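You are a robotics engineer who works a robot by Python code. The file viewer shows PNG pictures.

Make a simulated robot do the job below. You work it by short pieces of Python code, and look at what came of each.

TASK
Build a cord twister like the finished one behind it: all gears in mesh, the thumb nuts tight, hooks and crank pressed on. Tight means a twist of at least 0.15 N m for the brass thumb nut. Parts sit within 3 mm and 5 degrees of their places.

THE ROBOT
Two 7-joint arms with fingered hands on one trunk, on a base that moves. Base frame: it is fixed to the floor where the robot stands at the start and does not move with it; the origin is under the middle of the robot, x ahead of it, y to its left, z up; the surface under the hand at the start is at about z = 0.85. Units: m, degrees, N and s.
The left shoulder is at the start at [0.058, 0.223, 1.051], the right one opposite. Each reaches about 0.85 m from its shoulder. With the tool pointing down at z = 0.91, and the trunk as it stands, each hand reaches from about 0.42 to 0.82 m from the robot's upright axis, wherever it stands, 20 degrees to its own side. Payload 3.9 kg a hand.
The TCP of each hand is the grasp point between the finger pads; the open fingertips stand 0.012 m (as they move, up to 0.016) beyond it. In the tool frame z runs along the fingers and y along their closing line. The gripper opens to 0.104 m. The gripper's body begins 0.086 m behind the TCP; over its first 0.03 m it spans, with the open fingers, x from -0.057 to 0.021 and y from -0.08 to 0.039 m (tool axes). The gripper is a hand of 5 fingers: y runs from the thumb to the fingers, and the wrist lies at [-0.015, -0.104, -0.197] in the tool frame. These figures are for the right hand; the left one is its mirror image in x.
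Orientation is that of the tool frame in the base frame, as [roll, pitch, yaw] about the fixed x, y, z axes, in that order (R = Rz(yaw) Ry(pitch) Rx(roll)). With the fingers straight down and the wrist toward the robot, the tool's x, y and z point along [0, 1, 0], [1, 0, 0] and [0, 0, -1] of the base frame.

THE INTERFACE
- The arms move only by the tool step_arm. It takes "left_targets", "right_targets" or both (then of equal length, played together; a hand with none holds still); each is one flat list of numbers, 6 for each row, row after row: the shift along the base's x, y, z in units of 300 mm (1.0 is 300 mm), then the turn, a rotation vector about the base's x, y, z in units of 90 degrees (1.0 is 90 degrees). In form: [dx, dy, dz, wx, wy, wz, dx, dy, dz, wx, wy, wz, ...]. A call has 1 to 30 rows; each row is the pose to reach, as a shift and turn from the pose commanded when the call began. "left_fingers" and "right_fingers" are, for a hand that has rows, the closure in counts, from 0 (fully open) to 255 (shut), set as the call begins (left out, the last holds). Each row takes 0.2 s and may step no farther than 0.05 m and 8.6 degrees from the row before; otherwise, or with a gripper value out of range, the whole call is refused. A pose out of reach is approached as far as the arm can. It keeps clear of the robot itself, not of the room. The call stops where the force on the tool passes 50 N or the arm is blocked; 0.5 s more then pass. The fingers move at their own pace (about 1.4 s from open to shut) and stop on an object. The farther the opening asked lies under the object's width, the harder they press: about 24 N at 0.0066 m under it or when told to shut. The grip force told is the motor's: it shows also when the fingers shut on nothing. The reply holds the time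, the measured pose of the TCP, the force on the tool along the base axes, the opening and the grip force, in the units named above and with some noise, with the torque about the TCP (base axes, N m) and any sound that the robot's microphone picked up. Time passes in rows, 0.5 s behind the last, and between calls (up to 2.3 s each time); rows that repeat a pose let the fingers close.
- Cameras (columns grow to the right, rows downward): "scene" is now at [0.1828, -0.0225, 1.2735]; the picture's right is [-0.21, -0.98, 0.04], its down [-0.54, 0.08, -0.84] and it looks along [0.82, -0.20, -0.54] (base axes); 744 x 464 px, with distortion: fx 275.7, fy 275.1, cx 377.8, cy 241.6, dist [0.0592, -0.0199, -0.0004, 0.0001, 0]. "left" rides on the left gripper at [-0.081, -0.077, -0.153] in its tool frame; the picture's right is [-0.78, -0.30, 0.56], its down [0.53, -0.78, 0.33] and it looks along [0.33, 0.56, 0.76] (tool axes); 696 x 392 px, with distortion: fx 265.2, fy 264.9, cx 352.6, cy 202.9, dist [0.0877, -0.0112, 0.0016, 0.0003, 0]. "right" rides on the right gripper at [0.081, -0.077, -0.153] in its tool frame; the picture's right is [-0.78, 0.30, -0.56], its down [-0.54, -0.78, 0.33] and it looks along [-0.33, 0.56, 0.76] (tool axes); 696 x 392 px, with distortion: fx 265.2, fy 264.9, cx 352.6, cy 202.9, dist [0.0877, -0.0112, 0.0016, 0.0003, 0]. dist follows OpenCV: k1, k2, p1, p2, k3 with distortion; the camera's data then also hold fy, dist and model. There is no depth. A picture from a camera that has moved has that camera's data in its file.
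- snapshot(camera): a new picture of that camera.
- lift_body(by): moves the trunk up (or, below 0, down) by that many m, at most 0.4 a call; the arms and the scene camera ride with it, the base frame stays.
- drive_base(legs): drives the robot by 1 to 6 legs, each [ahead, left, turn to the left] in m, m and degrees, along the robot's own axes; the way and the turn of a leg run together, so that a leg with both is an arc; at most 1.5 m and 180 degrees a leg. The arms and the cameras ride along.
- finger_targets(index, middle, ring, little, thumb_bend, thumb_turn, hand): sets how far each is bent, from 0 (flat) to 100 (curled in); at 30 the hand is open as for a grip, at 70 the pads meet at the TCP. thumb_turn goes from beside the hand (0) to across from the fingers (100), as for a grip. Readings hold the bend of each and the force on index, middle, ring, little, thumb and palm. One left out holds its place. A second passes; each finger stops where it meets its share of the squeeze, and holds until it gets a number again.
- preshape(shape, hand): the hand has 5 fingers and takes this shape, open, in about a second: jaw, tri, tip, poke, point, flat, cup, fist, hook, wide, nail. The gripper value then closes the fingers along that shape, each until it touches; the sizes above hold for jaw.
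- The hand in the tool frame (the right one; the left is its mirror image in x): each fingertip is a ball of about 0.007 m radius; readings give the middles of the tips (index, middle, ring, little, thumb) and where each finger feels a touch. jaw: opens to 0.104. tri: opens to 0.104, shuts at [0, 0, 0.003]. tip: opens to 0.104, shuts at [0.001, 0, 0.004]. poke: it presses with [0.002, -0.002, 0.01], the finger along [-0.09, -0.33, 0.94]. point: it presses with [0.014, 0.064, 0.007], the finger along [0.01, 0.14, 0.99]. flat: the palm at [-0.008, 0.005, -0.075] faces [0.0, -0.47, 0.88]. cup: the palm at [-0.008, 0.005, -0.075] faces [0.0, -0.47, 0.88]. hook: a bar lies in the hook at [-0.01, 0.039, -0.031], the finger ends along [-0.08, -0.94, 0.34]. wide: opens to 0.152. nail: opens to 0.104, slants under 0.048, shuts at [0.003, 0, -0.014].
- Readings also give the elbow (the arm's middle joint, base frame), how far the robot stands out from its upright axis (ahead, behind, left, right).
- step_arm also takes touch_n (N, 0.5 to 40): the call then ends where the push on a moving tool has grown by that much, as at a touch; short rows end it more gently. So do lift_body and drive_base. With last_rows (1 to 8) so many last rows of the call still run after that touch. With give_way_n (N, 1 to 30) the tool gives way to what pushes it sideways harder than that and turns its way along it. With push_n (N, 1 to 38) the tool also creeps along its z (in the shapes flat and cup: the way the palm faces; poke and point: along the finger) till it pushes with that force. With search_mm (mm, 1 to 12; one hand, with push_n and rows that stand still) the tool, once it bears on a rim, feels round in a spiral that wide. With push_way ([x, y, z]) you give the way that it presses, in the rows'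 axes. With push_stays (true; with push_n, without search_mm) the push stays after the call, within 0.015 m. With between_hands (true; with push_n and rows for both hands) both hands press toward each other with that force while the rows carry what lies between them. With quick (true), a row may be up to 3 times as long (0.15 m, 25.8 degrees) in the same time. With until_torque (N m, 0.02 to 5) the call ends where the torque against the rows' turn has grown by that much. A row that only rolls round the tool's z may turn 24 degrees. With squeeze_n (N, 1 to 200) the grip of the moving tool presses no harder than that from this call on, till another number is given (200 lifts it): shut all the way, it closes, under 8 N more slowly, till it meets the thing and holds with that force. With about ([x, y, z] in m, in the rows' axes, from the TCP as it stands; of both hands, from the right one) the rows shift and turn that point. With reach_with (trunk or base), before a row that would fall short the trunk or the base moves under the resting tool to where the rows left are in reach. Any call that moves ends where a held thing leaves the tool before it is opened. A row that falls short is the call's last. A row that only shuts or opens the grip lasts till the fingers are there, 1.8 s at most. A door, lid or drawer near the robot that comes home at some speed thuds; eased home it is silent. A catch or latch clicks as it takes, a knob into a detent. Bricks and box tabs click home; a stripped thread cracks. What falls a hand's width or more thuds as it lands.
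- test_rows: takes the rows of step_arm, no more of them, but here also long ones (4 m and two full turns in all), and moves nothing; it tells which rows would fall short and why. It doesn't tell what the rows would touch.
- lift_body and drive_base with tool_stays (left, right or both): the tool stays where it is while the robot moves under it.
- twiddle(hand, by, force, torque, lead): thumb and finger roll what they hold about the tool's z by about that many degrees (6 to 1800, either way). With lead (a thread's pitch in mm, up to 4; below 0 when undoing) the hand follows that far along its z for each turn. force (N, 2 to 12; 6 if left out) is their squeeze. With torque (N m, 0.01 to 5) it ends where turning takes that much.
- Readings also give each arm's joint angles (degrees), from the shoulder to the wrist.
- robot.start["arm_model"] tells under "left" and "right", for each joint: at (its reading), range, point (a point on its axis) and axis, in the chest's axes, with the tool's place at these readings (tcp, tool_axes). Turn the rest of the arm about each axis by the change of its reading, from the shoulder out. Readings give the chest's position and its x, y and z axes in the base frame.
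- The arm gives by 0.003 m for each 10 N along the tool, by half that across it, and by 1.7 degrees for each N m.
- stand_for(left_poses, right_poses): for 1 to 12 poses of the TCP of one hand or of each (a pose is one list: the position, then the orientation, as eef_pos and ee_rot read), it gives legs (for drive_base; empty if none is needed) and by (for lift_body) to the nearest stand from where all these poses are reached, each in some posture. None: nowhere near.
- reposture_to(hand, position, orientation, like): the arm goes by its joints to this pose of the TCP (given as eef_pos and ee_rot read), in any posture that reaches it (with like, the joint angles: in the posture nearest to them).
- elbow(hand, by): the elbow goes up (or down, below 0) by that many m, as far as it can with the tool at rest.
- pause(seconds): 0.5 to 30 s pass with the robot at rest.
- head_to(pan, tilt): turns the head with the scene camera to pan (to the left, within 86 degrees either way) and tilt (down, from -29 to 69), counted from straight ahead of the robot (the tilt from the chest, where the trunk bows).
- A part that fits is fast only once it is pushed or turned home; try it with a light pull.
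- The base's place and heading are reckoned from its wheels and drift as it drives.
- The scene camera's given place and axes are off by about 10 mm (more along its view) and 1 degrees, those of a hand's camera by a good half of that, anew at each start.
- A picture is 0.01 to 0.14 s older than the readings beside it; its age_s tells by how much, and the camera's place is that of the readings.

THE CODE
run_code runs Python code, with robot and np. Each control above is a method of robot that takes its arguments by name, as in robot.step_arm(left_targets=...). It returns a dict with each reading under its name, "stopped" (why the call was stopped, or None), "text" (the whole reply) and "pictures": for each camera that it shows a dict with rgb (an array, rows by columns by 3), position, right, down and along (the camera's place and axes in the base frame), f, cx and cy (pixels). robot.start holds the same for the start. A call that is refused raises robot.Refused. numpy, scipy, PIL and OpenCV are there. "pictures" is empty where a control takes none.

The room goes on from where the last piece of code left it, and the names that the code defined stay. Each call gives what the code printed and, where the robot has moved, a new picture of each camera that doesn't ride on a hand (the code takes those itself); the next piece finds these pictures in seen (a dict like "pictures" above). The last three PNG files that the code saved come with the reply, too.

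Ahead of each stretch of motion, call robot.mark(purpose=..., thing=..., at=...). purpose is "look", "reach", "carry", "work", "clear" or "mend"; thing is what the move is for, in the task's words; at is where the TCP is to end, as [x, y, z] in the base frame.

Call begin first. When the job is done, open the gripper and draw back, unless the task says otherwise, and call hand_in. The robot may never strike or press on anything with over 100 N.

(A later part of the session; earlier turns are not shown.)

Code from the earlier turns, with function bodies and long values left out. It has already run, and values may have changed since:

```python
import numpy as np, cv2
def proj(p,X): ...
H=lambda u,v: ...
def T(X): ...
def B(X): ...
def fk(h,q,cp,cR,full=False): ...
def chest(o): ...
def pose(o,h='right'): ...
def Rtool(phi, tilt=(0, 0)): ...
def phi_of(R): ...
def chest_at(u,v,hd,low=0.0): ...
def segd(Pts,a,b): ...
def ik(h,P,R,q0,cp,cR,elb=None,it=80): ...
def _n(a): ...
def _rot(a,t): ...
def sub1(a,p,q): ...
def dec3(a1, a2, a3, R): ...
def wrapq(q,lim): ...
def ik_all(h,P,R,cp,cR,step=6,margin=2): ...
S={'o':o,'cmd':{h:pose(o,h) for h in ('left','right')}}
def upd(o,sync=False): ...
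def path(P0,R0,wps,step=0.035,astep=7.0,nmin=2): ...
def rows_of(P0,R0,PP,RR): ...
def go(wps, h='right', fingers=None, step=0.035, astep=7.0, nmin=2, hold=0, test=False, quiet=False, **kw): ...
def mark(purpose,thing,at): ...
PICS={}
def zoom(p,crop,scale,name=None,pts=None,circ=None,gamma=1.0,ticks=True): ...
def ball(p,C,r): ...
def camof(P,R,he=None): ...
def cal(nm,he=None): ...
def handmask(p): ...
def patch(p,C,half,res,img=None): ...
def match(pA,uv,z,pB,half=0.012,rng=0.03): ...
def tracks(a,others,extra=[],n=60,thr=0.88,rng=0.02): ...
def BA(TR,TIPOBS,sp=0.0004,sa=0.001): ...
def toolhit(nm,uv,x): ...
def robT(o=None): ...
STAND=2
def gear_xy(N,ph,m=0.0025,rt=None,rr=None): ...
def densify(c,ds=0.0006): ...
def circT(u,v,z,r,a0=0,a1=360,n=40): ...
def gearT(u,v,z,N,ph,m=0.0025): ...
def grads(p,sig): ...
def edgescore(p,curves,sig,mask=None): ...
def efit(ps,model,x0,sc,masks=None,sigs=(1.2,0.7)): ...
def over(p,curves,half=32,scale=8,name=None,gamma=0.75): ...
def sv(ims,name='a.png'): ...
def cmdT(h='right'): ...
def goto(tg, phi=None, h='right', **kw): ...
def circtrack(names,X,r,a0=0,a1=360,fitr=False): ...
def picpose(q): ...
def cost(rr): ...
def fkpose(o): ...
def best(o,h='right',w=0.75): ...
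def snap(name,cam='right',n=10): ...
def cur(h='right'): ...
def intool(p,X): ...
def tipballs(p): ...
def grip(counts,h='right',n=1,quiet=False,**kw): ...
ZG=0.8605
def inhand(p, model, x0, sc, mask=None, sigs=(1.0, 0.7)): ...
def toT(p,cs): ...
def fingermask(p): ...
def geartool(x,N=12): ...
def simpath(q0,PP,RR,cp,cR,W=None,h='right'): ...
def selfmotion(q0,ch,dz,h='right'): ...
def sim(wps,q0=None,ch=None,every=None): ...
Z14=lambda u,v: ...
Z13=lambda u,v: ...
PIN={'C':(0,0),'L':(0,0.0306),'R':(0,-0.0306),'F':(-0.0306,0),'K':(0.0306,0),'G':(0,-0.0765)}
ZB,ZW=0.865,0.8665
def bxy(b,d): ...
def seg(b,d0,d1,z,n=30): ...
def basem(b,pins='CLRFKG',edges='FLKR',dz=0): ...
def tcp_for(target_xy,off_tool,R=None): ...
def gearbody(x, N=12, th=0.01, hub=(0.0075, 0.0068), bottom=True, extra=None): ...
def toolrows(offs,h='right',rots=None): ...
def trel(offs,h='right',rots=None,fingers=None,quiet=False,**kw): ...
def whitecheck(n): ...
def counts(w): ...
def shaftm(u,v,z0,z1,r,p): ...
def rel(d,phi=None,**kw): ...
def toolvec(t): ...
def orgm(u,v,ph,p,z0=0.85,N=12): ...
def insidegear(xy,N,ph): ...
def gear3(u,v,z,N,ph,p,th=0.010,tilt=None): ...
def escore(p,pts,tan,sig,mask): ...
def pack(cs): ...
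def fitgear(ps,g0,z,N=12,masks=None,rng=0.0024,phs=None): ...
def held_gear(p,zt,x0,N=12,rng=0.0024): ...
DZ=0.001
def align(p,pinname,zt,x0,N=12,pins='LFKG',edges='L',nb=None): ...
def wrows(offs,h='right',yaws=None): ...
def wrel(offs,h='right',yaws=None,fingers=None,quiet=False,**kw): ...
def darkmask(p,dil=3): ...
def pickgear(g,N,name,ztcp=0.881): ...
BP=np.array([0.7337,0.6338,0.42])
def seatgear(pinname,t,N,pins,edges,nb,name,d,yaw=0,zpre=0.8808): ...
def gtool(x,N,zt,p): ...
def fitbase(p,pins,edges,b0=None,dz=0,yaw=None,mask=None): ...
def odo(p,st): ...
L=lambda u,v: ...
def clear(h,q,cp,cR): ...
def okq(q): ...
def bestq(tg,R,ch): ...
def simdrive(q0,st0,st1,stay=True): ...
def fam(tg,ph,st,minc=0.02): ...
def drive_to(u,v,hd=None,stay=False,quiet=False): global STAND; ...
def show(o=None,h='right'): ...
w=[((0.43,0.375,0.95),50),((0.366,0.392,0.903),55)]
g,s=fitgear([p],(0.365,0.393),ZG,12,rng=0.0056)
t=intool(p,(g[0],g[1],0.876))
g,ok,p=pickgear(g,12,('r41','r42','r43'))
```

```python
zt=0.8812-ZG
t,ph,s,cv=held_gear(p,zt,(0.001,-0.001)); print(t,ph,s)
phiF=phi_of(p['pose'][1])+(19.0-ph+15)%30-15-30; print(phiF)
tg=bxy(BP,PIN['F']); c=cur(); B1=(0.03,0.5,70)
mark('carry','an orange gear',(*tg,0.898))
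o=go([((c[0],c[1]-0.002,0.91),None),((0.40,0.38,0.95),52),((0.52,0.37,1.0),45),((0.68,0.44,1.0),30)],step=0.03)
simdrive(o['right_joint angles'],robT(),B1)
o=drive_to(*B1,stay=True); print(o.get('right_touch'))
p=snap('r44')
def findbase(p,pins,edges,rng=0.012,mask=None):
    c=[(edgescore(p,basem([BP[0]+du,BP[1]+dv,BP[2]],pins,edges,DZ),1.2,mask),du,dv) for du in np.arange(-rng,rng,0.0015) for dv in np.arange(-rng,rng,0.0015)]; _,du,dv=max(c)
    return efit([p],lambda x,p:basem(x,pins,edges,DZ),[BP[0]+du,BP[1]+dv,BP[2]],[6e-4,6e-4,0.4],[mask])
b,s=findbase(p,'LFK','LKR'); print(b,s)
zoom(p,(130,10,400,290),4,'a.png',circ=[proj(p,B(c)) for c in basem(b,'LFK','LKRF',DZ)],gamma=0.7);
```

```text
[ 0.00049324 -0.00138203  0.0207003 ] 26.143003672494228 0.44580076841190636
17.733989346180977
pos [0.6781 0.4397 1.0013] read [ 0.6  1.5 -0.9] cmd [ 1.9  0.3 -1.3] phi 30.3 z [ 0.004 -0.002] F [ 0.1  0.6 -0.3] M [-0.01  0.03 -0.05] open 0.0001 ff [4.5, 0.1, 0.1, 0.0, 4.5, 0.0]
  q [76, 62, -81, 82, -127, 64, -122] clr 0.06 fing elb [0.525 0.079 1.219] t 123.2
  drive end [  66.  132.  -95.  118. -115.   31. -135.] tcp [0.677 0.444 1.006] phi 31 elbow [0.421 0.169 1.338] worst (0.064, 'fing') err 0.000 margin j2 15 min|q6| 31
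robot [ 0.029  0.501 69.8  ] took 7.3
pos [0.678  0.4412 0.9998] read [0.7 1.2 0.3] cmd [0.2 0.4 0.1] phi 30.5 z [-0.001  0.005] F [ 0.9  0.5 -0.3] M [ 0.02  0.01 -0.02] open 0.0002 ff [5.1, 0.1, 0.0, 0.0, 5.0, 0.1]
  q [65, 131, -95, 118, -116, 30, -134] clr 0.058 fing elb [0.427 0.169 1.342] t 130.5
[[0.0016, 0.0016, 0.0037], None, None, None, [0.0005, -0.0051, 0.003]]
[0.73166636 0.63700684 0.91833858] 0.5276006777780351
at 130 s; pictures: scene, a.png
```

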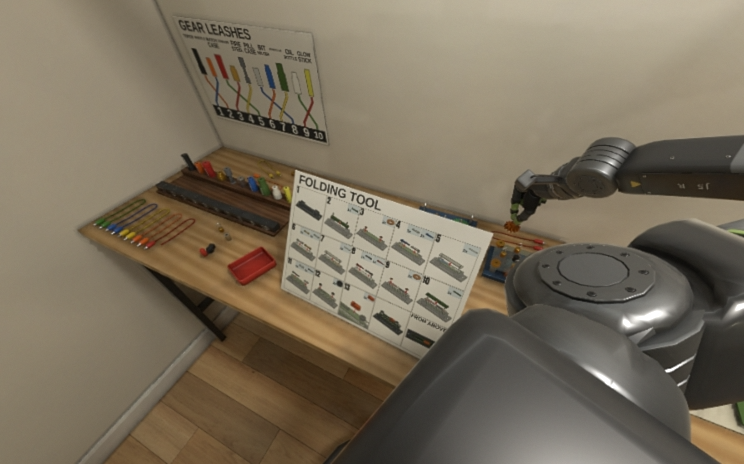

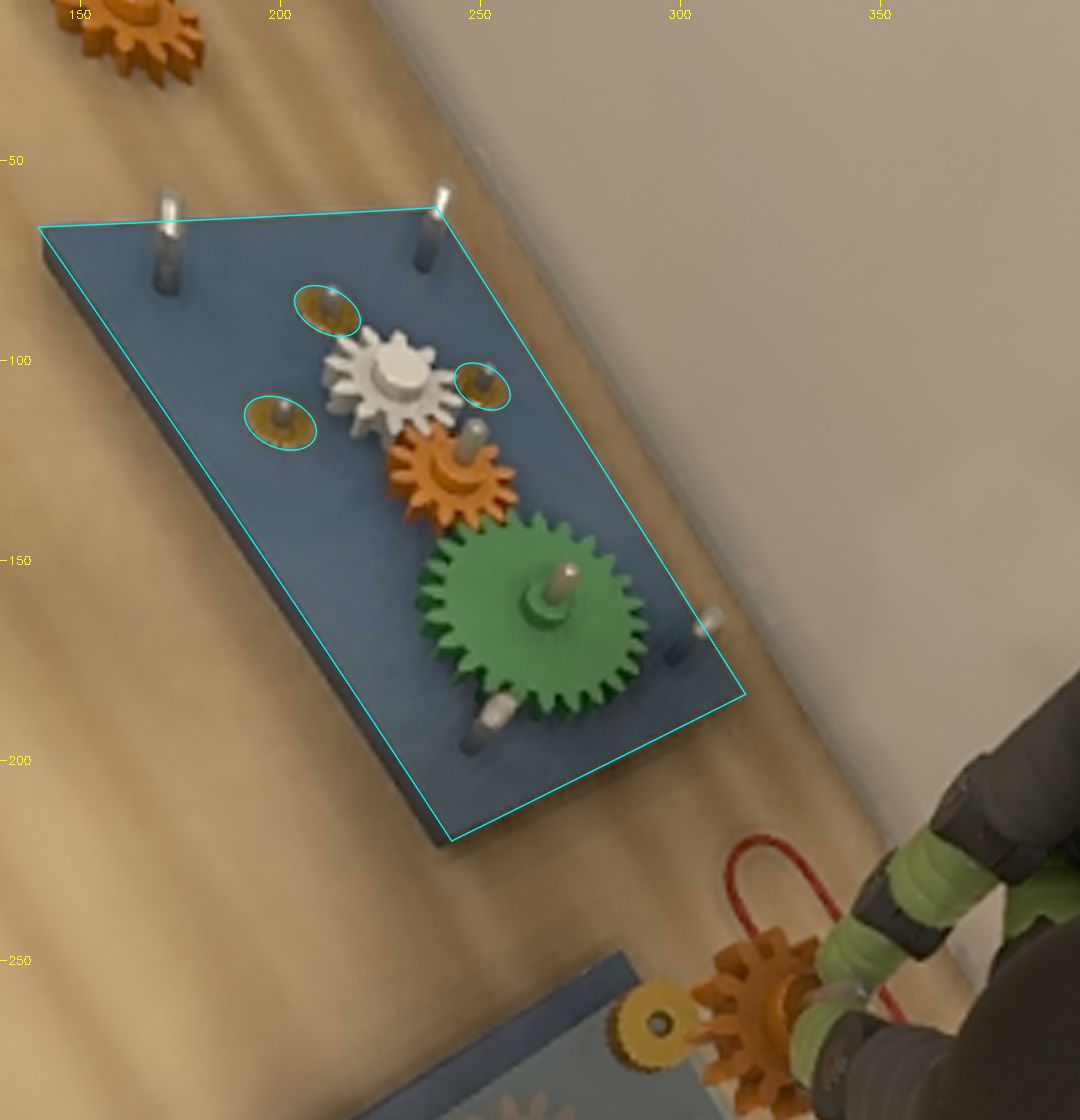

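```python
BP=b.copy(); BP[2]=0.9; WALL=0.8135
def needphase(p,b):
    gC,s=fitgear([p],b,0.878,rng=0.0008); return (2*b[2]-gC[2]+15)%30,gC,s
need,gC,s=needphase(p,b); t,ph,s2,cv=held_gear(p,zt,t); phiF=phi_of(p['pose'][1])+(need-ph+15)%30-15; print(need,gC,s,t,ph,phiF)
if phiF>36: phiF-=30
if phiF<6: phiF+=30
tg=tcp_for(bxy(BP,PIN['F']),t,Rtool(phiF)); off=cmdT()-cur()
w=[((0.70,0.58,0.965),phiF),((*tg,0.938),phiF),((*tg,0.9125),phiF)]; sim(w)
o=go([(np.array(a)+off,b_) for a,b_ in w],step=0.028); print(o.get('right_touch'))
p=snap('r45'); d,t,ph,b,cs=align(p,'F',zt,t,12,pins='LK',edges='L',nb='C')
zoom(p,(230,140,400,320),5,'a.png',circ=[proj(p,B(c)) for c in cs+basem(b,'F','F',DZ)],gamma=0.7);
```

```text
19.453328877704813 [ 0.73189756  0.63705868 27.38334828] 0.7575336598358181 [ 0.00079458 -0.00235342  0.02070023] 4.674982869480164 45.23693590957255
  end [  70.   91.  -98.  103. -139.   56.  -89.] elbow [0.558 0.331 1.251] worst (0.055, 'fing') err 0.000 margin j2 18 min|q6| 32 maxdq 6
pos [0.7038 0.6391 0.9139] read [-0.4 -0.6  0.2] cmd [ 0.1 -2.3 -1.3] phi 15.4 z [-0.001  0.002] F [-0.4  0.  -1. ] M [ 0.02 -0.01  0.01] open 0.0 ff [4.4, 0.1, 0.1, 0.0, 4.4, 0.0]
  q [67, 91, -95, 103, -139, 56, -89] clr 0.068 fore elb [0.559 0.332 1.251] t 133.5
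[[0.0025, 0.0003, 0.0043], None, None, None, [0.0009, -0.0047, 0.0028]]
base [0.7329 0.6389 0.9   ] 0.54 held [ 0.001  -0.0029  0.0207] phase 16.9 0.42 gear bottom z 0.8832 MOVE mm [ 1.67 -0.96]
  neighbour [ 0.7327  0.6395 28.0483] 0.21
at 134 s; pictures: scene, a.png
```

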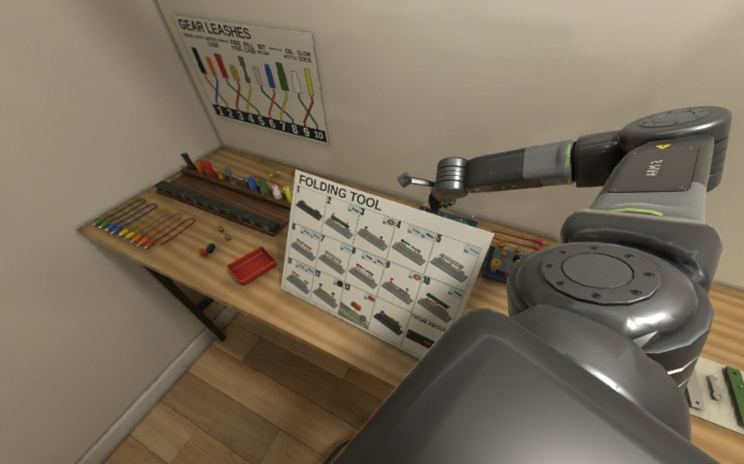

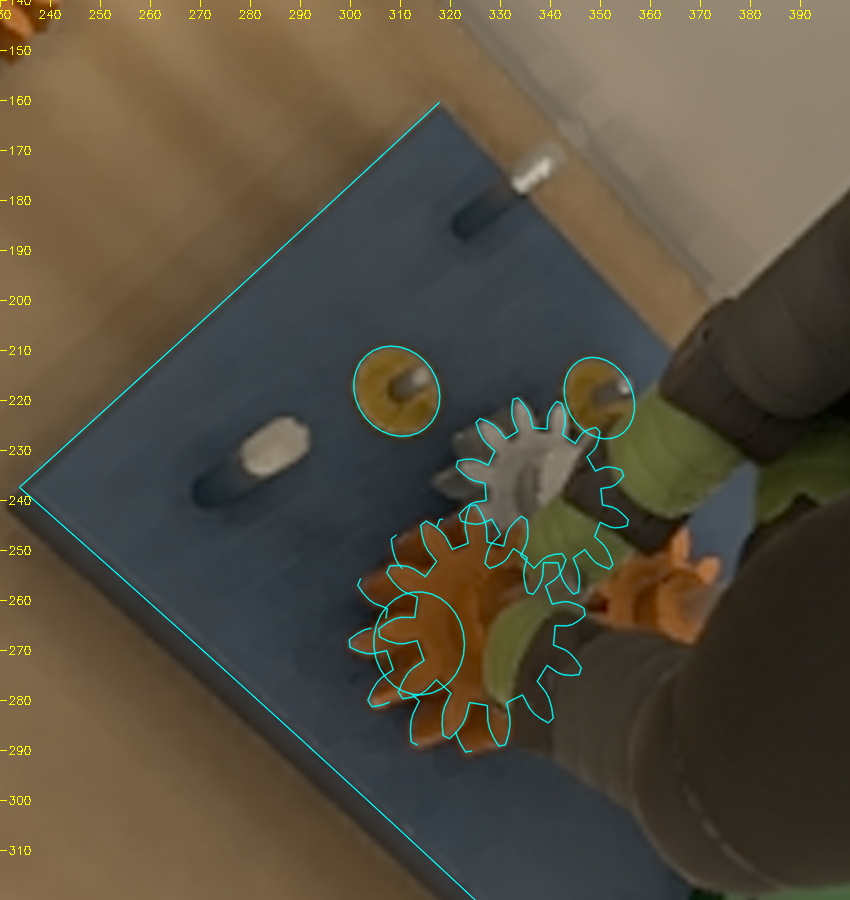

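```python
def seatgear(pinname,t,N,pins,edges,nb,name,d,yaw=0,zpre=0.8803):
    G=cur()[2]-t[2]-0.01
    o=wrel([(d[0]*0.7,d[1]*0.7,(zpre-G)*0.5),(d[0],d[1],zpre-G)],yaws=[yaw*0.7,yaw],touch_n=2.5)
    p=snap(name+'a'); d,t,ph,b,cs=align(p,pinname,zt,t,N,pins=pins,edges=edges,nb=nb)
    ims=[over(p,cs[:1],50,5.5)]
    if np.linalg.norm(d)<0.0025 and not o['stopped']:
        G=cur()[2]-t[2]-0.01; tot=G-0.867; dz=np.cumsum([0.0008,0.001,0.001,0.001,0.001,0.001,0.0015,0.002,0.002,0.002,0.002,0.002]); dz=list(dz[dz<tot])+[tot]
        o=wrel([(d[0]*0.8,d[1]*0.8,-z) for z in dz],touch_n=2.0)
        p=snap(name+'b'); d,t,ph,b,cs=align(p,pinname,zt,t,N,pins=pins,edges=edges,nb=nb)
        if cur()[2]-t[2]-0.01>0.8745 and np.linalg.norm(d)<0.003:
            dd=np.r_[d*1.15,0]; o=wrel([dd*0.35,dd*0.7]+[dd]*8,push_n=2.0)
            p=snap(name+'c'); d,t,ph,b,cs=align(p,pinname,zt,t,N,pins=pins,edges=edges,nb=nb)
    print(o.get('right_touch')); ims.append(zoom(p,(260,200,380,300),5.5,circ=[proj(p,B(c)) for c in cs],gamma=0.7)); sv(ims)
    return d,t,ph,b
d,t,ph,b=seatgear('F',t,12,'LK','LF','C','r46',d,2.6)
```

```text
pos [0.7056 0.639  0.9117] read [-0.3 -0.2 -1.5] cmd [ 0.1 -3.2 -2. ] phi 17.9 z [-0.002  0.004] F [ 0.1 -0.3  0.3] M [-0.02 -0.02 -0.03] open 0.0 ff [4.4, 0.0, 0.0, 0.0, 4.5, 0.0]
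  q [67, 91, -95, 103, -139, 53, -91] clr 0.07 fore elb [0.558 0.33  1.252] t 134.5
base [0.7338 0.6393 0.9   ] 0.5 held [ 0.0011 -0.003   0.0207] phase 19.0 0.43 gear bottom z 0.8810 MOVE mm [ 0.99 -0.36]
  neighbour [ 0.7328  0.6394 27.1636] 0.19
pos [0.707  0.6377 0.8991] read [-0.6  0.7  0.3] cmd [-0.2  0.2  0.1] phi 17.8 z [-0.002  0.002] F [ 0.5 -0.3 -0.3] M [-0.01 -0.01  0.  ] open 0.0 ff [4.5, 0.0, 0.1, 0.0, 4.7, 0.0]
  q [66, 90, -96, 101, -140, 52, -90] clr 0.069 fore elb [0.559 0.335 1.249] t 137.3
  STOPPED: stopped in row 11 (right hand): the force on the tool changed by as much as was asked; the commanded pose now 
base [0.7341 0.6385 0.9   ] 0.48 held [ 0.0013 -0.0025  0.0207] phase 20.0 0.46 gear bottom z 0.8684 MOVE mm [-0.5  -0.21]
  neighbour [0.7347 0.6375 0.2488] 0.19
[[0.0017, 0.0006, 0.0047], None, None, None, [0.001, -0.0054, 0.0028]]
at 137 s; pictures: scene, a.png
```

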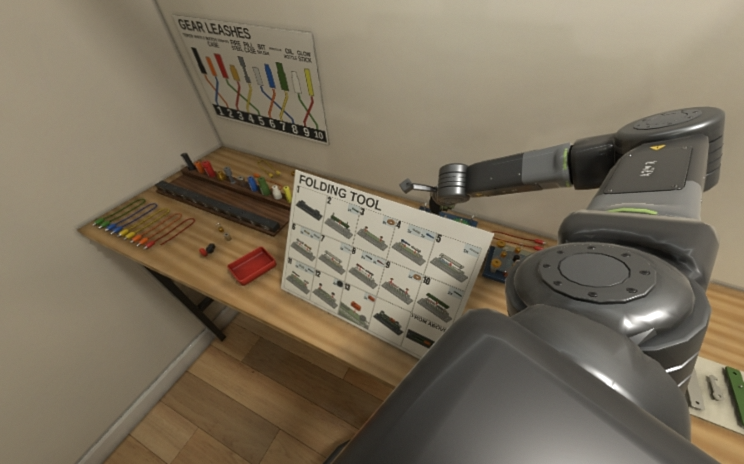

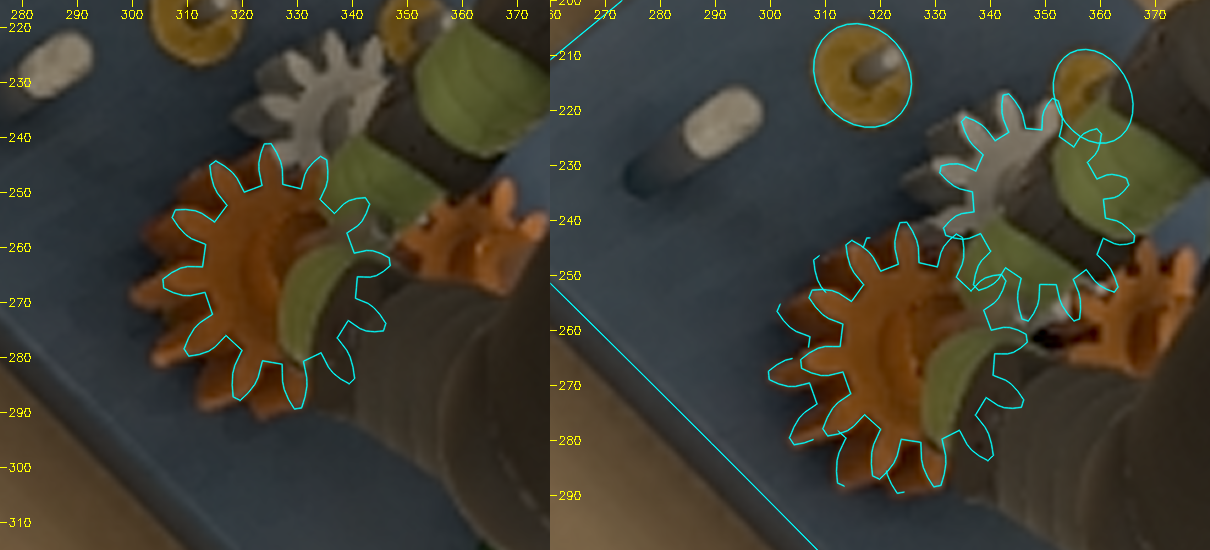

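```python
mark('clear','an orange gear',(0.707,0.638,0.93))
o=grip(counts(0.019),quiet=True)
o=rel([0,0,0.03],None,step=0.012,quiet=True)
p=snap('r47'); b,s=fitbase(p,'LK','LF',dz=DZ); gF,s2=fitgear([p],bxy(b,PIN['F']),0.878); print(b,gF,gF[:2]-bxy(b,PIN['F']),s2)
a=zoom(p,(250,200,380,320),5,circ=[proj(p,B(c)) for c in gear3(gF[0],gF[1],0.878,12,gF[2],p)],gamma=0.7)
BP[:2]=b[:2]
q=cal('r45'); g,s=fitgear([q],(0.732,0.769),ZG,12,rng=0.0056); print('or3',g,s)
w=[((0.715,0.69,0.937),22),((g[0],g[1]-0.004,0.925),27),((g[0],g[1],0.902),27)]
sim(w+[((g[0],g[1],0.88),27)])
mark('reach','an orange gear',(g[0],g[1],0.881))
o=go(w,step=0.028)
p=snap('r48'); g,s=fitgear([p],g,ZG,12,rng=0.0032); t=intool(p,(g[0],g[1],0.876)); print(g,s,t)
sv([a,zoom(p,(270,200,390,320),5,circ=[proj(p,B(c)) for c in orgm(*g,p)],gamma=0.7)])
zoom(p,(0,0,400,250),3,'b.png',gamma=0.8);
```

```text
[0.7344577  0.63865727 0.9       ] [ 0.70374547  0.63800122 18.87764216] [-0.00031598 -0.00017855] 0.6574607953875996
or3 [ 0.73542995  0.77064938 27.23578304] 0.6471576537094486
  end [  67.   69.  -91.   76. -132.   47. -107.] elbow [0.569 0.446 1.204] worst (0.051, 'upper') err 0.000 margin j5 28 min|q6| 47 maxdq 5
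pos [0.7354 0.7702 0.9026] read [-0.1  1.7 -0.6] cmd [ 0.   0.4 -0.6] phi 27.1 z [ 0.003 -0.005] F [-0.7  0.3 -0.5] M [ 0.04  0.02 -0.03] open 0.0175 ff [0.1, 0.1, 0.0, 0.0, 0.0, 0.1]
  q [67, 71, -88, 78, -131, 50, -110] clr 0.058 upper elb [0.57  0.439 1.21 ] t 142.7
[ 0.73718721  0.76984639 27.30090658] 0.5383095919572999 [-0.00098755  0.00139603  0.02659323]
at 143 s; pictures: scene, a.png, b.png
```

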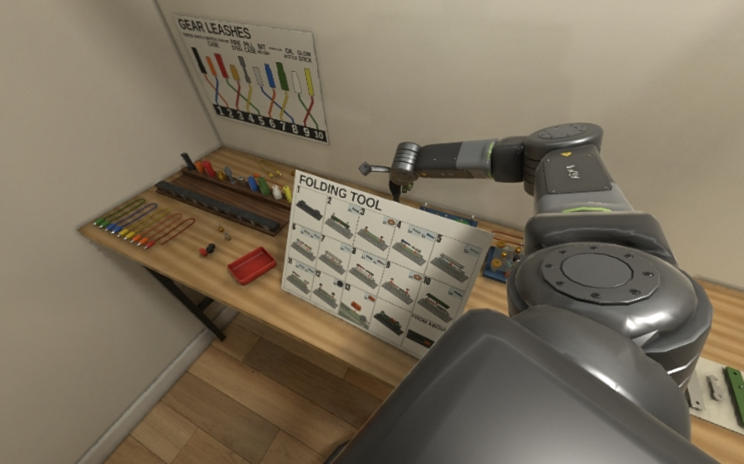

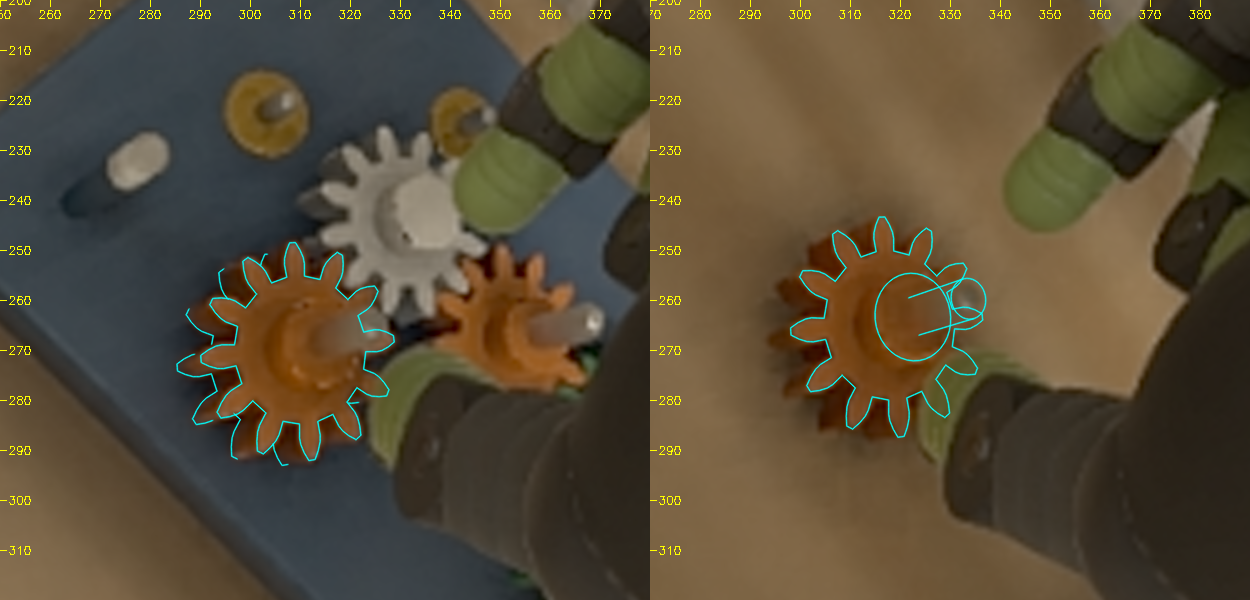

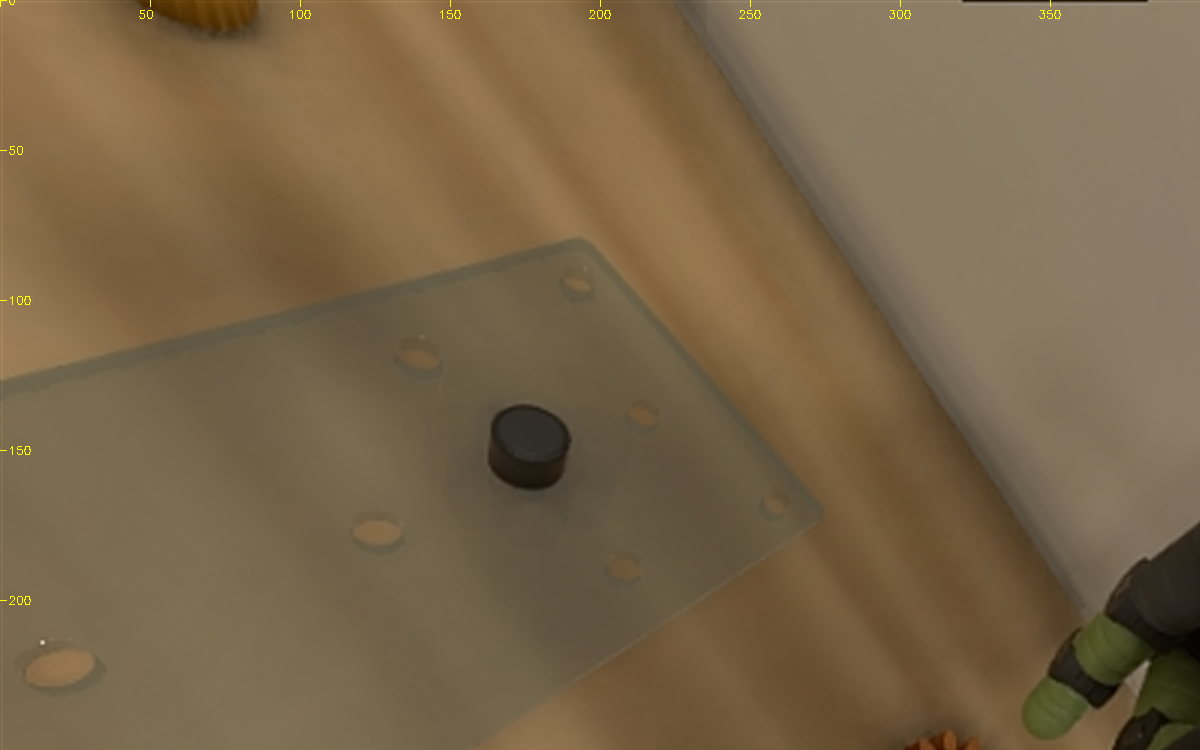

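```python
g,ok,p=pickgear(g,12,('r48','r49','r50'))
if ok:
    zs=[T(PICS[n]['pose'][0])[2] for n in ('r49','r50')]+[pose(PICS[n]['o'])[0][2] for n in ('r49','r50')]; zt=np.mean(zs)+0.0003-ZG
    t,ph,s,cv=held_gear(p,zt,(0.0005,-0.001)); phiL=phi_of(p['pose'][1])+(19.3-ph+15)%30-15; print(zt,t,ph,s,phiL)
    tg=tcp_for(bxy(BP,PIN['L']),t,Rtool(phiL)); off=cmdT()-cur(); c=cur()
    w=[((c[0],c[1],0.905),None),((c[0],c[1]-0.02,0.942),phiL),((tg[0],tg[1]+0.012,0.942),phiL),((*tg,0.93),phiL),((*tg,0.9135),phiL)]; sim(w)
    mark('carry','an orange gear',(*tg,0.898))
    o=go([(np.array(a)+off,b_) for a,b_ in w],step=0.02); print(o.get('right_touch'))
    p=snap('r51'); d,t,ph,b,cs=align(p,'L',zt,t,12,pins='K',edges='LF',nb='F')
    zoom(p,(220,160,400,340),5,'b.png',circ=[proj(p,B(c)) for c in cs+basem(b,'L','K',DZ)],gamma=0.7);
```

```text
pos [0.7357 0.7689 0.8802] read [-0.3  2.4  0. ] cmd [1.8 1.2 0.2] phi 27.1 z [ 0.001 -0.006] F [-0.1  0.7 -0.8] M [-0.   -0.01  0.  ] open 0.0175 ff [0.0, 0.0, 0.0, 0.1, 0.1, 0.1]
  q [68, 69, -93, 76, -132, 47, -107] clr 0.053 upper elb [0.569 0.446 1.206] t 144.1
[ 0.73537562  0.76993429 27.31892776] 0.5165295480305413 [0.00108823 0.00018515 0.00418999]
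pos [0.7358 0.7693 0.8808] read [-0.2  1.8 -0.2] cmd [ 1.7  0.8 -0.4] phi 27.1 z [ 0.001 -0.004] F [0.  1.2 0.3] M [-0.01  0.01  0.01] open 0.0 ff [4.8, 0.0, 0.1, 0.0, 4.9, 0.0]
  q [68, 69, -93, 76, -132, 47, -107] clr 0.053 upper elb [0.569 0.446 1.206] t 145.3
[[0.0009, 0.0056, 0.0044], [-0.0092, -0.004, -0.0499], [-0.0249, -0.0071, -0.0579], [-0.0362, -0.0084, -0.064], [0.0003, -0.0098, 0.0028]] [[0.0023, 0.0014, 0.0036], None, None, None, [0.001, -0.0053, 0.003]]
0.020248448461872348 [ 0.00150343 -0.00191639  0.02024454] 1.1196484668396556 0.4884722887634268 15.242898576481473
  end [  69.   85.  -94.   93. -135.   54.  -95.] elbow [0.565 0.362 1.239] worst (0.057, 'upper') err 0.000 margin j5 29 min|q6| 48 maxdq 5
pos [0.7377 0.6678 0.9121] read [ 0.4  1.8 -0.8] cmd [0.3 1.2 1. ] phi 15.1 z [0.001 0.001] F [-1.1 -0.3  0.3] M [-0.02 -0.01  0.03] open 0.0 ff [4.9, 0.1, 0.1, 0.0, 4.7, 0.0]
  q [67, 85, -92, 93, -135, 54, -95] clr 0.086 fore elb [0.565 0.361 1.238] t 147.7
[[0.0017, 0.0007, 0.0037], None, None, None, [0.0015, -0.0062, 0.0028]]
base [0.7333 0.639  0.9   ] 0.32 held [ 0.0017 -0.002   0.0202] phase 21.1 0.47 gear bottom z 0.8819 MOVE mm [-2.5  0.5]
  neighbour [ 0.7029  0.6379 18.5994] 0.69
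at 148 s; pictures: scene, a.png, b.png
```

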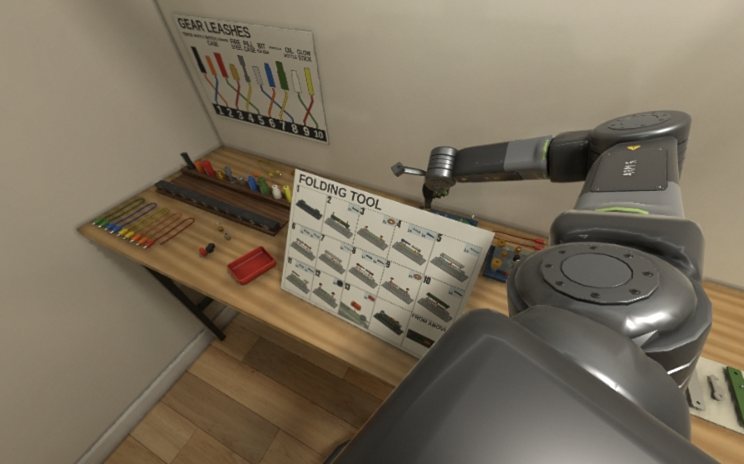

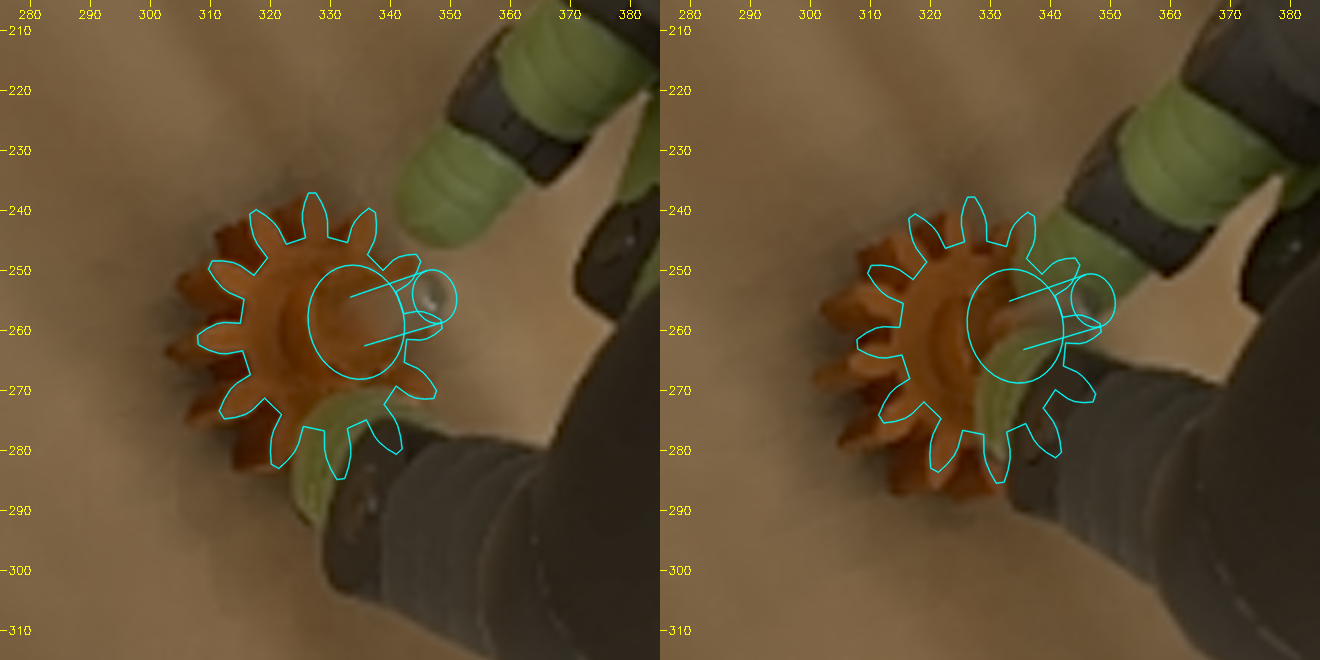

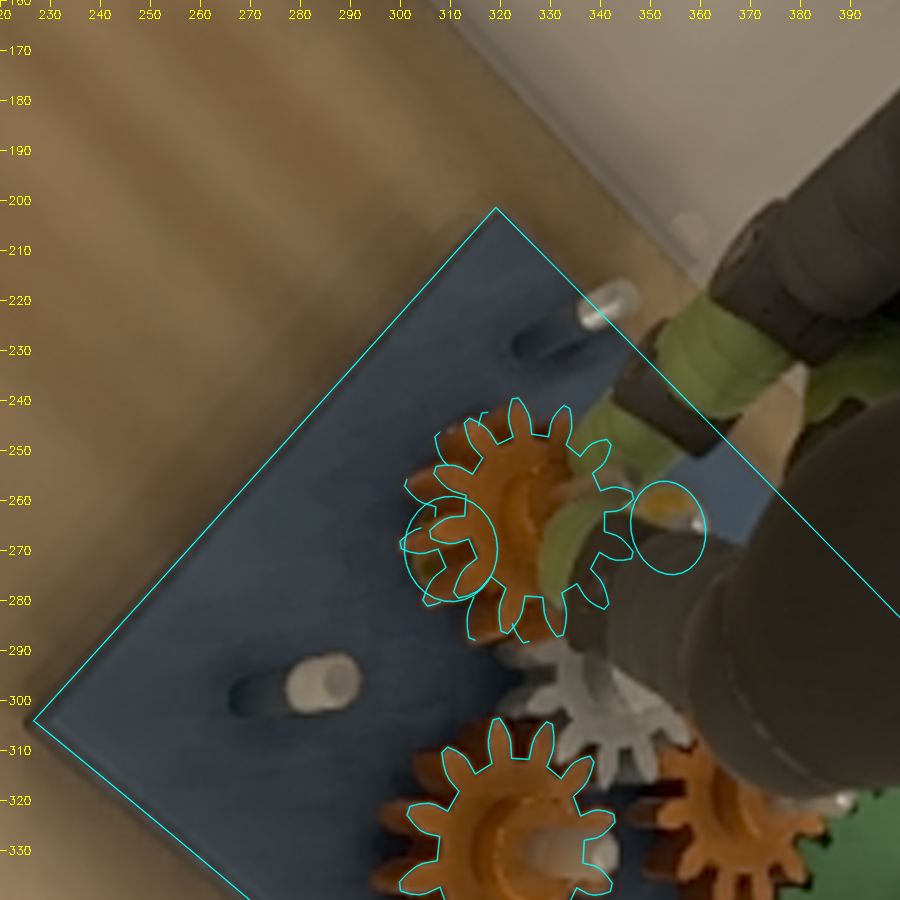

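```python
def align(p,pinname,zt,x0,N=12,pins='LFKG',edges='L',nb=None):
    b,s=fitbase(p,pins,edges,dz=DZ,mask=darkmask(p) if pins else None); t,ph,s2,cv=held_gear(p,zt,x0,N); P,R=p['pose']; G=T(P+R@t); cs=cv+basem(b,pins,edges,DZ); msg=''
    if nb:
        gw_,s3=fitgear([p],bxy(b,PIN[nb]),0.878,rng=0.0008); cs+=[gearT(gw_[0],gw_[1],0.878,12,gw_[2])]; e=gw_[:2]-bxy(b,PIN[nb]); msg='| nb off %s ph %.1f s %.2f'%((e*1e3).round(1),gw_[2],s3)
        if s3>0.45: b[:2]+=0.5*e
    d=bxy(b,PIN[pinname])-G[:2]
    print('base',b.round(4),round(s,2),'held',t.round(4),'phase %.1f'%ph,round(s2,2),'bottom z %.4f'%(G[2]-0.01),'MOVE mm',(d*1e3).round(2),msg)
    return d,t,ph,b,cs
d,t,ph,b=seatgear('L',t,12,'','LF','F','r52',d+[0,-0.0003],-2.2)
```

```text
pos [0.7344 0.6674 0.9113] read [0.7 1.6 0.3] cmd [1.1 1.7 0.2] phi 12.9 z [-0.002 -0.001] F [-0.1  0.1  0.2] M [ 0.02 -0.01  0.01] open 0.0 ff [4.8, 0.0, 0.0, 0.1, 4.8, 0.0]
  q [67, 85, -92, 93, -135, 56, -93] clr 0.084 fore elb [0.566 0.363 1.237] t 148.4
base [0.7324 0.6381 0.9   ] 0.31 held [ 0.0016 -0.0023  0.0202] phase 18.1 0.48 bottom z 0.8810 MOVE mm [0.12 0.1 ] | nb off [ 0.7 -0.4] ph 18.3 s 0.68
pos [0.7351 0.6687 0.9055] read [ 1.5  0.9 -0.1] cmd [ 0.5  0.3 -0. ] phi 12.9 z [-0.003 -0.002] F [ 0.9 -0.4  0.4] M [-0.01  0.03 -0.01] open 0.0 ff [5.1, 0.0, 0.0, 0.0, 5.1, 0.1]
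  q [66, 84, -92, 92, -136, 56, -92] clr 0.083 fore elb [0.566 0.367 1.234] t 150.7
  STOPPED: stopped in row 9 (right hand): the force on the tool changed by as much as was asked; the commanded pose now l
base [0.7319 0.6381 0.9   ] 0.3 held [ 0.0013 -0.0024  0.0202] phase 18.0 0.48 bottom z 0.8753 MOVE mm [-0.91 -0.95] | nb off [ 1.1 -0.5] ph 18.6 s 0.68
pos [0.7339 0.668  0.9063] read [ 0.   1.1 -1.4] cmd [ 0.   0.4 -0.5] phi 12.9 z [-0.002 -0.   ] F [ 0.7 -0.5  2.1] M [0.   0.01 0.05] open 0.0 ff [4.0, 0.0, 0.0, 0.1, 3.6, 0.0]
  q [66, 84, -92, 93, -136, 56, -92] clr 0.083 fore elb [0.566 0.366 1.236] t 152.8
base [0.7329 0.6387 0.9   ] 0.31 held [ 0.0017 -0.0016  0.0202] phase 16.6 0.49 bottom z 0.8760 MOVE mm [ 0.46 -0.16] | nb off [ 1.4 -2.2] ph 19.0 s 0.68
[[0.0032, 0.0013, 0.0046], None, None, None, [0.003, -0.0047, 0.0031]]
at 153 s; pictures: scene, a.png
```

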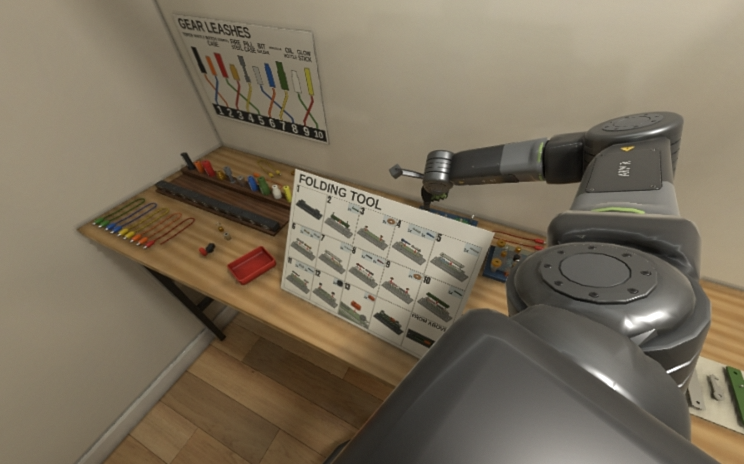

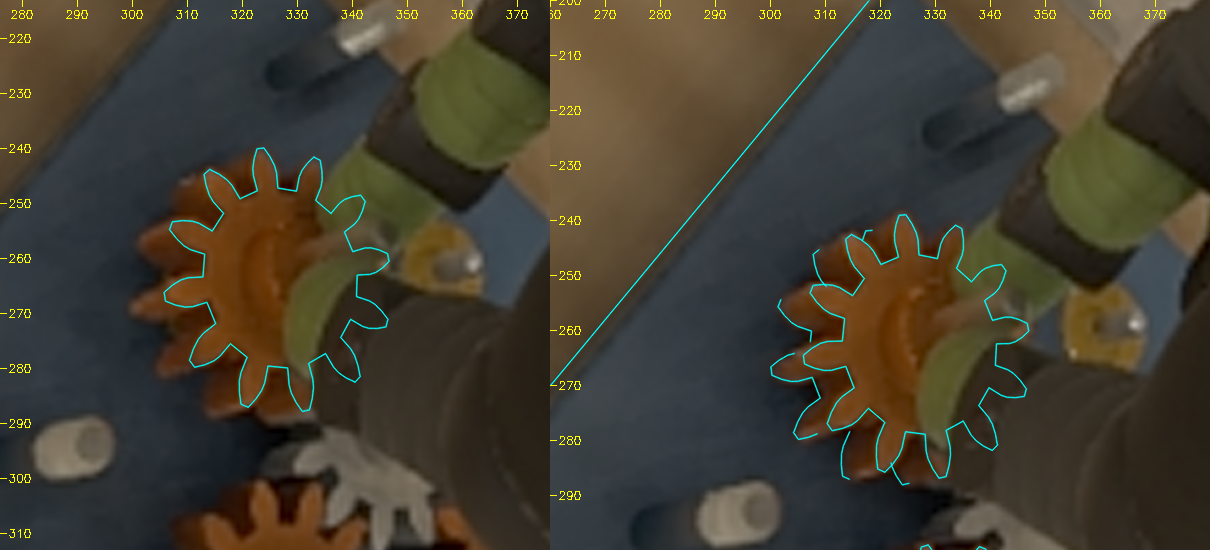

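```python
def locate(p,gears='',pins='',b0=None,posts=''):
    b0=BP if b0 is None else b0; E=[]; cs=[]; msg=''; m=darkmask(p)
    for k in gears:
        N=24 if k=='G' else 12; g_,s=fitgear([p],bxy(b0,PIN[k]),0.878,N,rng=0.0024); e=g_[:2]-bxy(b0,PIN[k]); cs+=[gearT(g_[0],g_[1],0.878,N,g_[2])]; msg+=' %s%s ph%.1f s%.2f'%(k,(e*1e3).round(1),g_[2],s)
        if s>0.3: E.append((e,s))
    for k in pins:
        c=bxy(b0,PIN[k]); x_,s=max([efit([p],lambda x,p:[circT(x[0],x[1],ZW+DZ,0.0082)],c+d_,[4e-4,4e-4],[m],sigs=(0.9,0.7)) for d_ in ([0,0],[.001,.001],[-.001,.001],[.001,-.001],[-.001,-.001])],key=lambda r:r[1]); e=x_-c; cs+=[circT(*x_,ZW+DZ,0.0082)]; msg+=' w%s%s s%.2f'%(k,(e*1e3).round(1),s)
        if s>0.25: E.append((e,s))
    e=np.average([a for a,_ in E],0,[w**2 for _,w in E]); return np.r_[b0[:2]+e,b0[2]],cs,msg
def align(p,pinname,zt,x0,N=12,pins='',edges='',nb=''):
    b,cs,msg=locate(p,nb,pins); t,ph,s2,cv=held_gear(p,zt,x0,N); P,R=p['pose']; G=T(P+R@t); d=bxy(b,PIN[pinname])-G[:2]
    print('base',b[:2].round(4),msg,'| held',t.round(4),'phase %.1f'%ph,round(s2,2),'bottom z %.4f'%(G[2]-0.01),'MOVE mm',(d*1e3).round(2))
    return d,t,ph,b,cv+cs
for n in ('r52a','r52b','r52c'):
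    p=cal(n); d,t,ph,b,cs=align(p,'L',zt,t,12,'K','','FC')
zoom(p,(270,215,390,345),7,'a.png',circ=[proj(p,B(c)) for c in cs],gamma=0.7);
```

```text
base [0.7326 0.6376]  F[-1.8 -0.7] ph18.3 s0.68 C[-3.   1.2] ph6.8 s0.28 wK[-2.6 -2.8] s0.29 | held [ 0.0016 -0.0023  0.0202] phase 18.1 0.48 bottom z 0.8810 MOVE mm [ 0.32 -0.41]
base [0.733  0.6382]  F[-2.  -0.8] ph18.6 s0.68 C[-1.5  1. ] ph4.2 s0.28 wK[1.5 1.4] s0.29 | held [ 0.0013 -0.0024  0.0202] phase 18.0 0.48 bottom z 0.8753 MOVE mm [ 0.16 -0.86]
base [0.7336 0.6374]  F[-0.9 -1. ] ph19.0 s0.68 C[-1.1  0.4] ph1.8 s0.26 wK[-0.7 -2. ] s0.37 | held [ 0.0017 -0.0016  0.0202] phase 16.6 0.49 bottom z 0.8760 MOVE mm [ 1.17 -1.47]
at 153 s; pictures: a.png
```

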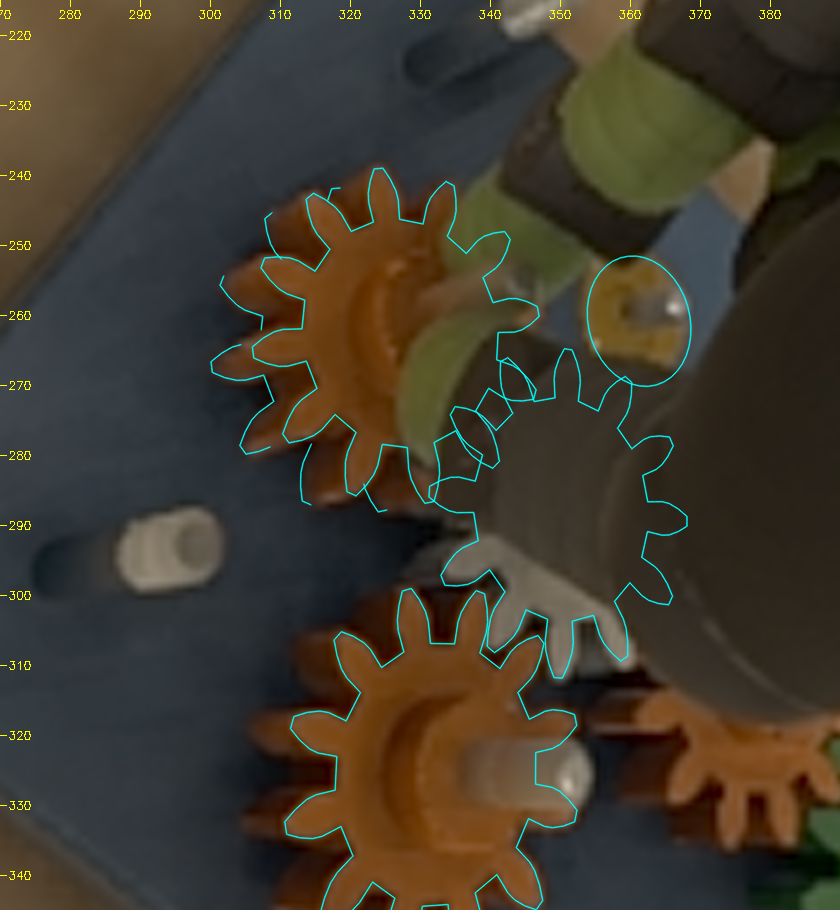

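```python
mark('work','an orange gear',(0.735,0.667,0.898))
o=wrel([(0.0002,-0.0002,0.0018),(0.0009,-0.0012,0.002)])
p=snap('r53'); d,t,ph,b,cs=align(p,'L',zt,t,12,'','','F')
def lower(d,tot,**kw):
    dz=np.cumsum([0.0008,0.001,0.001,0.001,0.001,0.0015,0.002,0.002,0.002,0.002,0.002,0.002,0.002]); dz=list(dz[dz<tot])+[tot]
    return wrel([(d[0],d[1],-z) for z in dz],**kw)
o=lower(d*0.7,cur()[2]-t[2]-0.01-0.867,touch_n=2.5)
p=snap('r54'); d,t,ph,b,cs=align(p,'L',zt,t,12,'','','F'); print(o.get('right_touch'))
zoom(p,(270,215,390,345),5,'a.png',circ=[proj(p,B(c)) for c in cs],gamma=0.7);
```

```text
pos [0.7344 0.6667 0.9063] read [ 0.1  0.5 -1.2] cmd [0.4 0.4 1.5] phi 12.9 z [-0.003 -0.   ] F [-0.3  0.   0.1] M [-0.01  0.03  0.03] open 0.0 ff [0.1, 0.0, 0.1, 0.0, 0.0, 0.0]
  q [66, 84, -92, 93, -136, 56, -92] clr 0.084 fore elb [0.567 0.365 1.236] t 153.7
base [0.7331 0.6378]  F[-1.3 -0.9] ph19.2 s0.68 | held [ 0.0054 -0.0067  0.0203] phase 22.7 0.33 bottom z 0.8761 MOVE mm [ 6.01 -2.32]
pos [0.7394 0.6643 0.8982] read [ 0.5  1.  -1.1] cmd [-0.4  1.2  0.6] phi 12.8 z [-0.003 -0.   ] F [ 0.1  0.6 -0.7] M [-0.01  0.02  0.  ] open 0.0 ff [0.0, 0.0, 0.1, 0.0, 0.0, 0.0]
  q [65, 84, -92, 91, -136, 54, -92] clr 0.084 fore elb [0.567 0.367 1.234] t 155.7
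base [0.7339 0.6372]  F[-0.6 -1.4] ph19.1 s0.68 | held [ 0.0116 -0.0119  0.0203] phase 22.8 0.51 bottom z 0.8679 MOVE mm [ 8.18 -5.42]
None
at 156 s; pictures: scene, a.png
```

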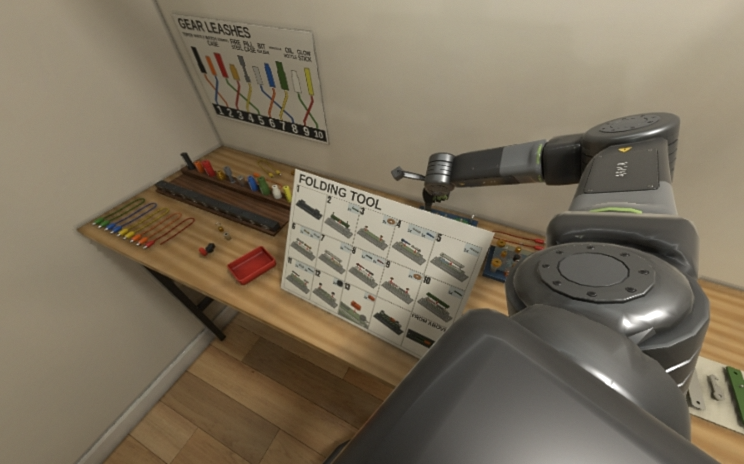

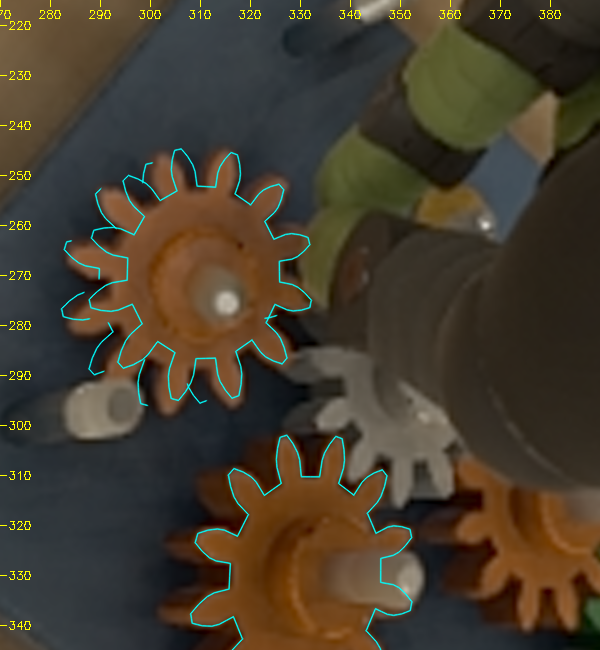

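```python
mark('mend','an orange gear',(0.735,0.672,0.925))
o=wrel([(0,0,0.008),(-0.002,0.003,0.018),(-0.004,0.006,0.026)],quiet=True)
o=grip(counts(0.022))
p=snap('r55')
sv([zoom(cal('r54'),(270,230,350,310),8,gamma=0.7),zoom(p,(255,240,335,320),8,gamma=0.7)])
```

```text
pos [0.7351 0.6687 0.9222] read [-1.1  1.6 -0.9] cmd [-0.1  2.8  2.6] phi 12.8 z [-0.002 -0.001] F [-0.2  1.   0.1] M [-0.01 -0.02  0.01] open 0.0231 ff [0.0, 0.0, 0.1, 0.1, 0.1, 0.1]
  q [67, 85, -90, 94, -134, 58, -94] clr 0.088 fore elb [0.566 0.361 1.239] t 158.3
at 158 s; pictures: scene, a.png
```

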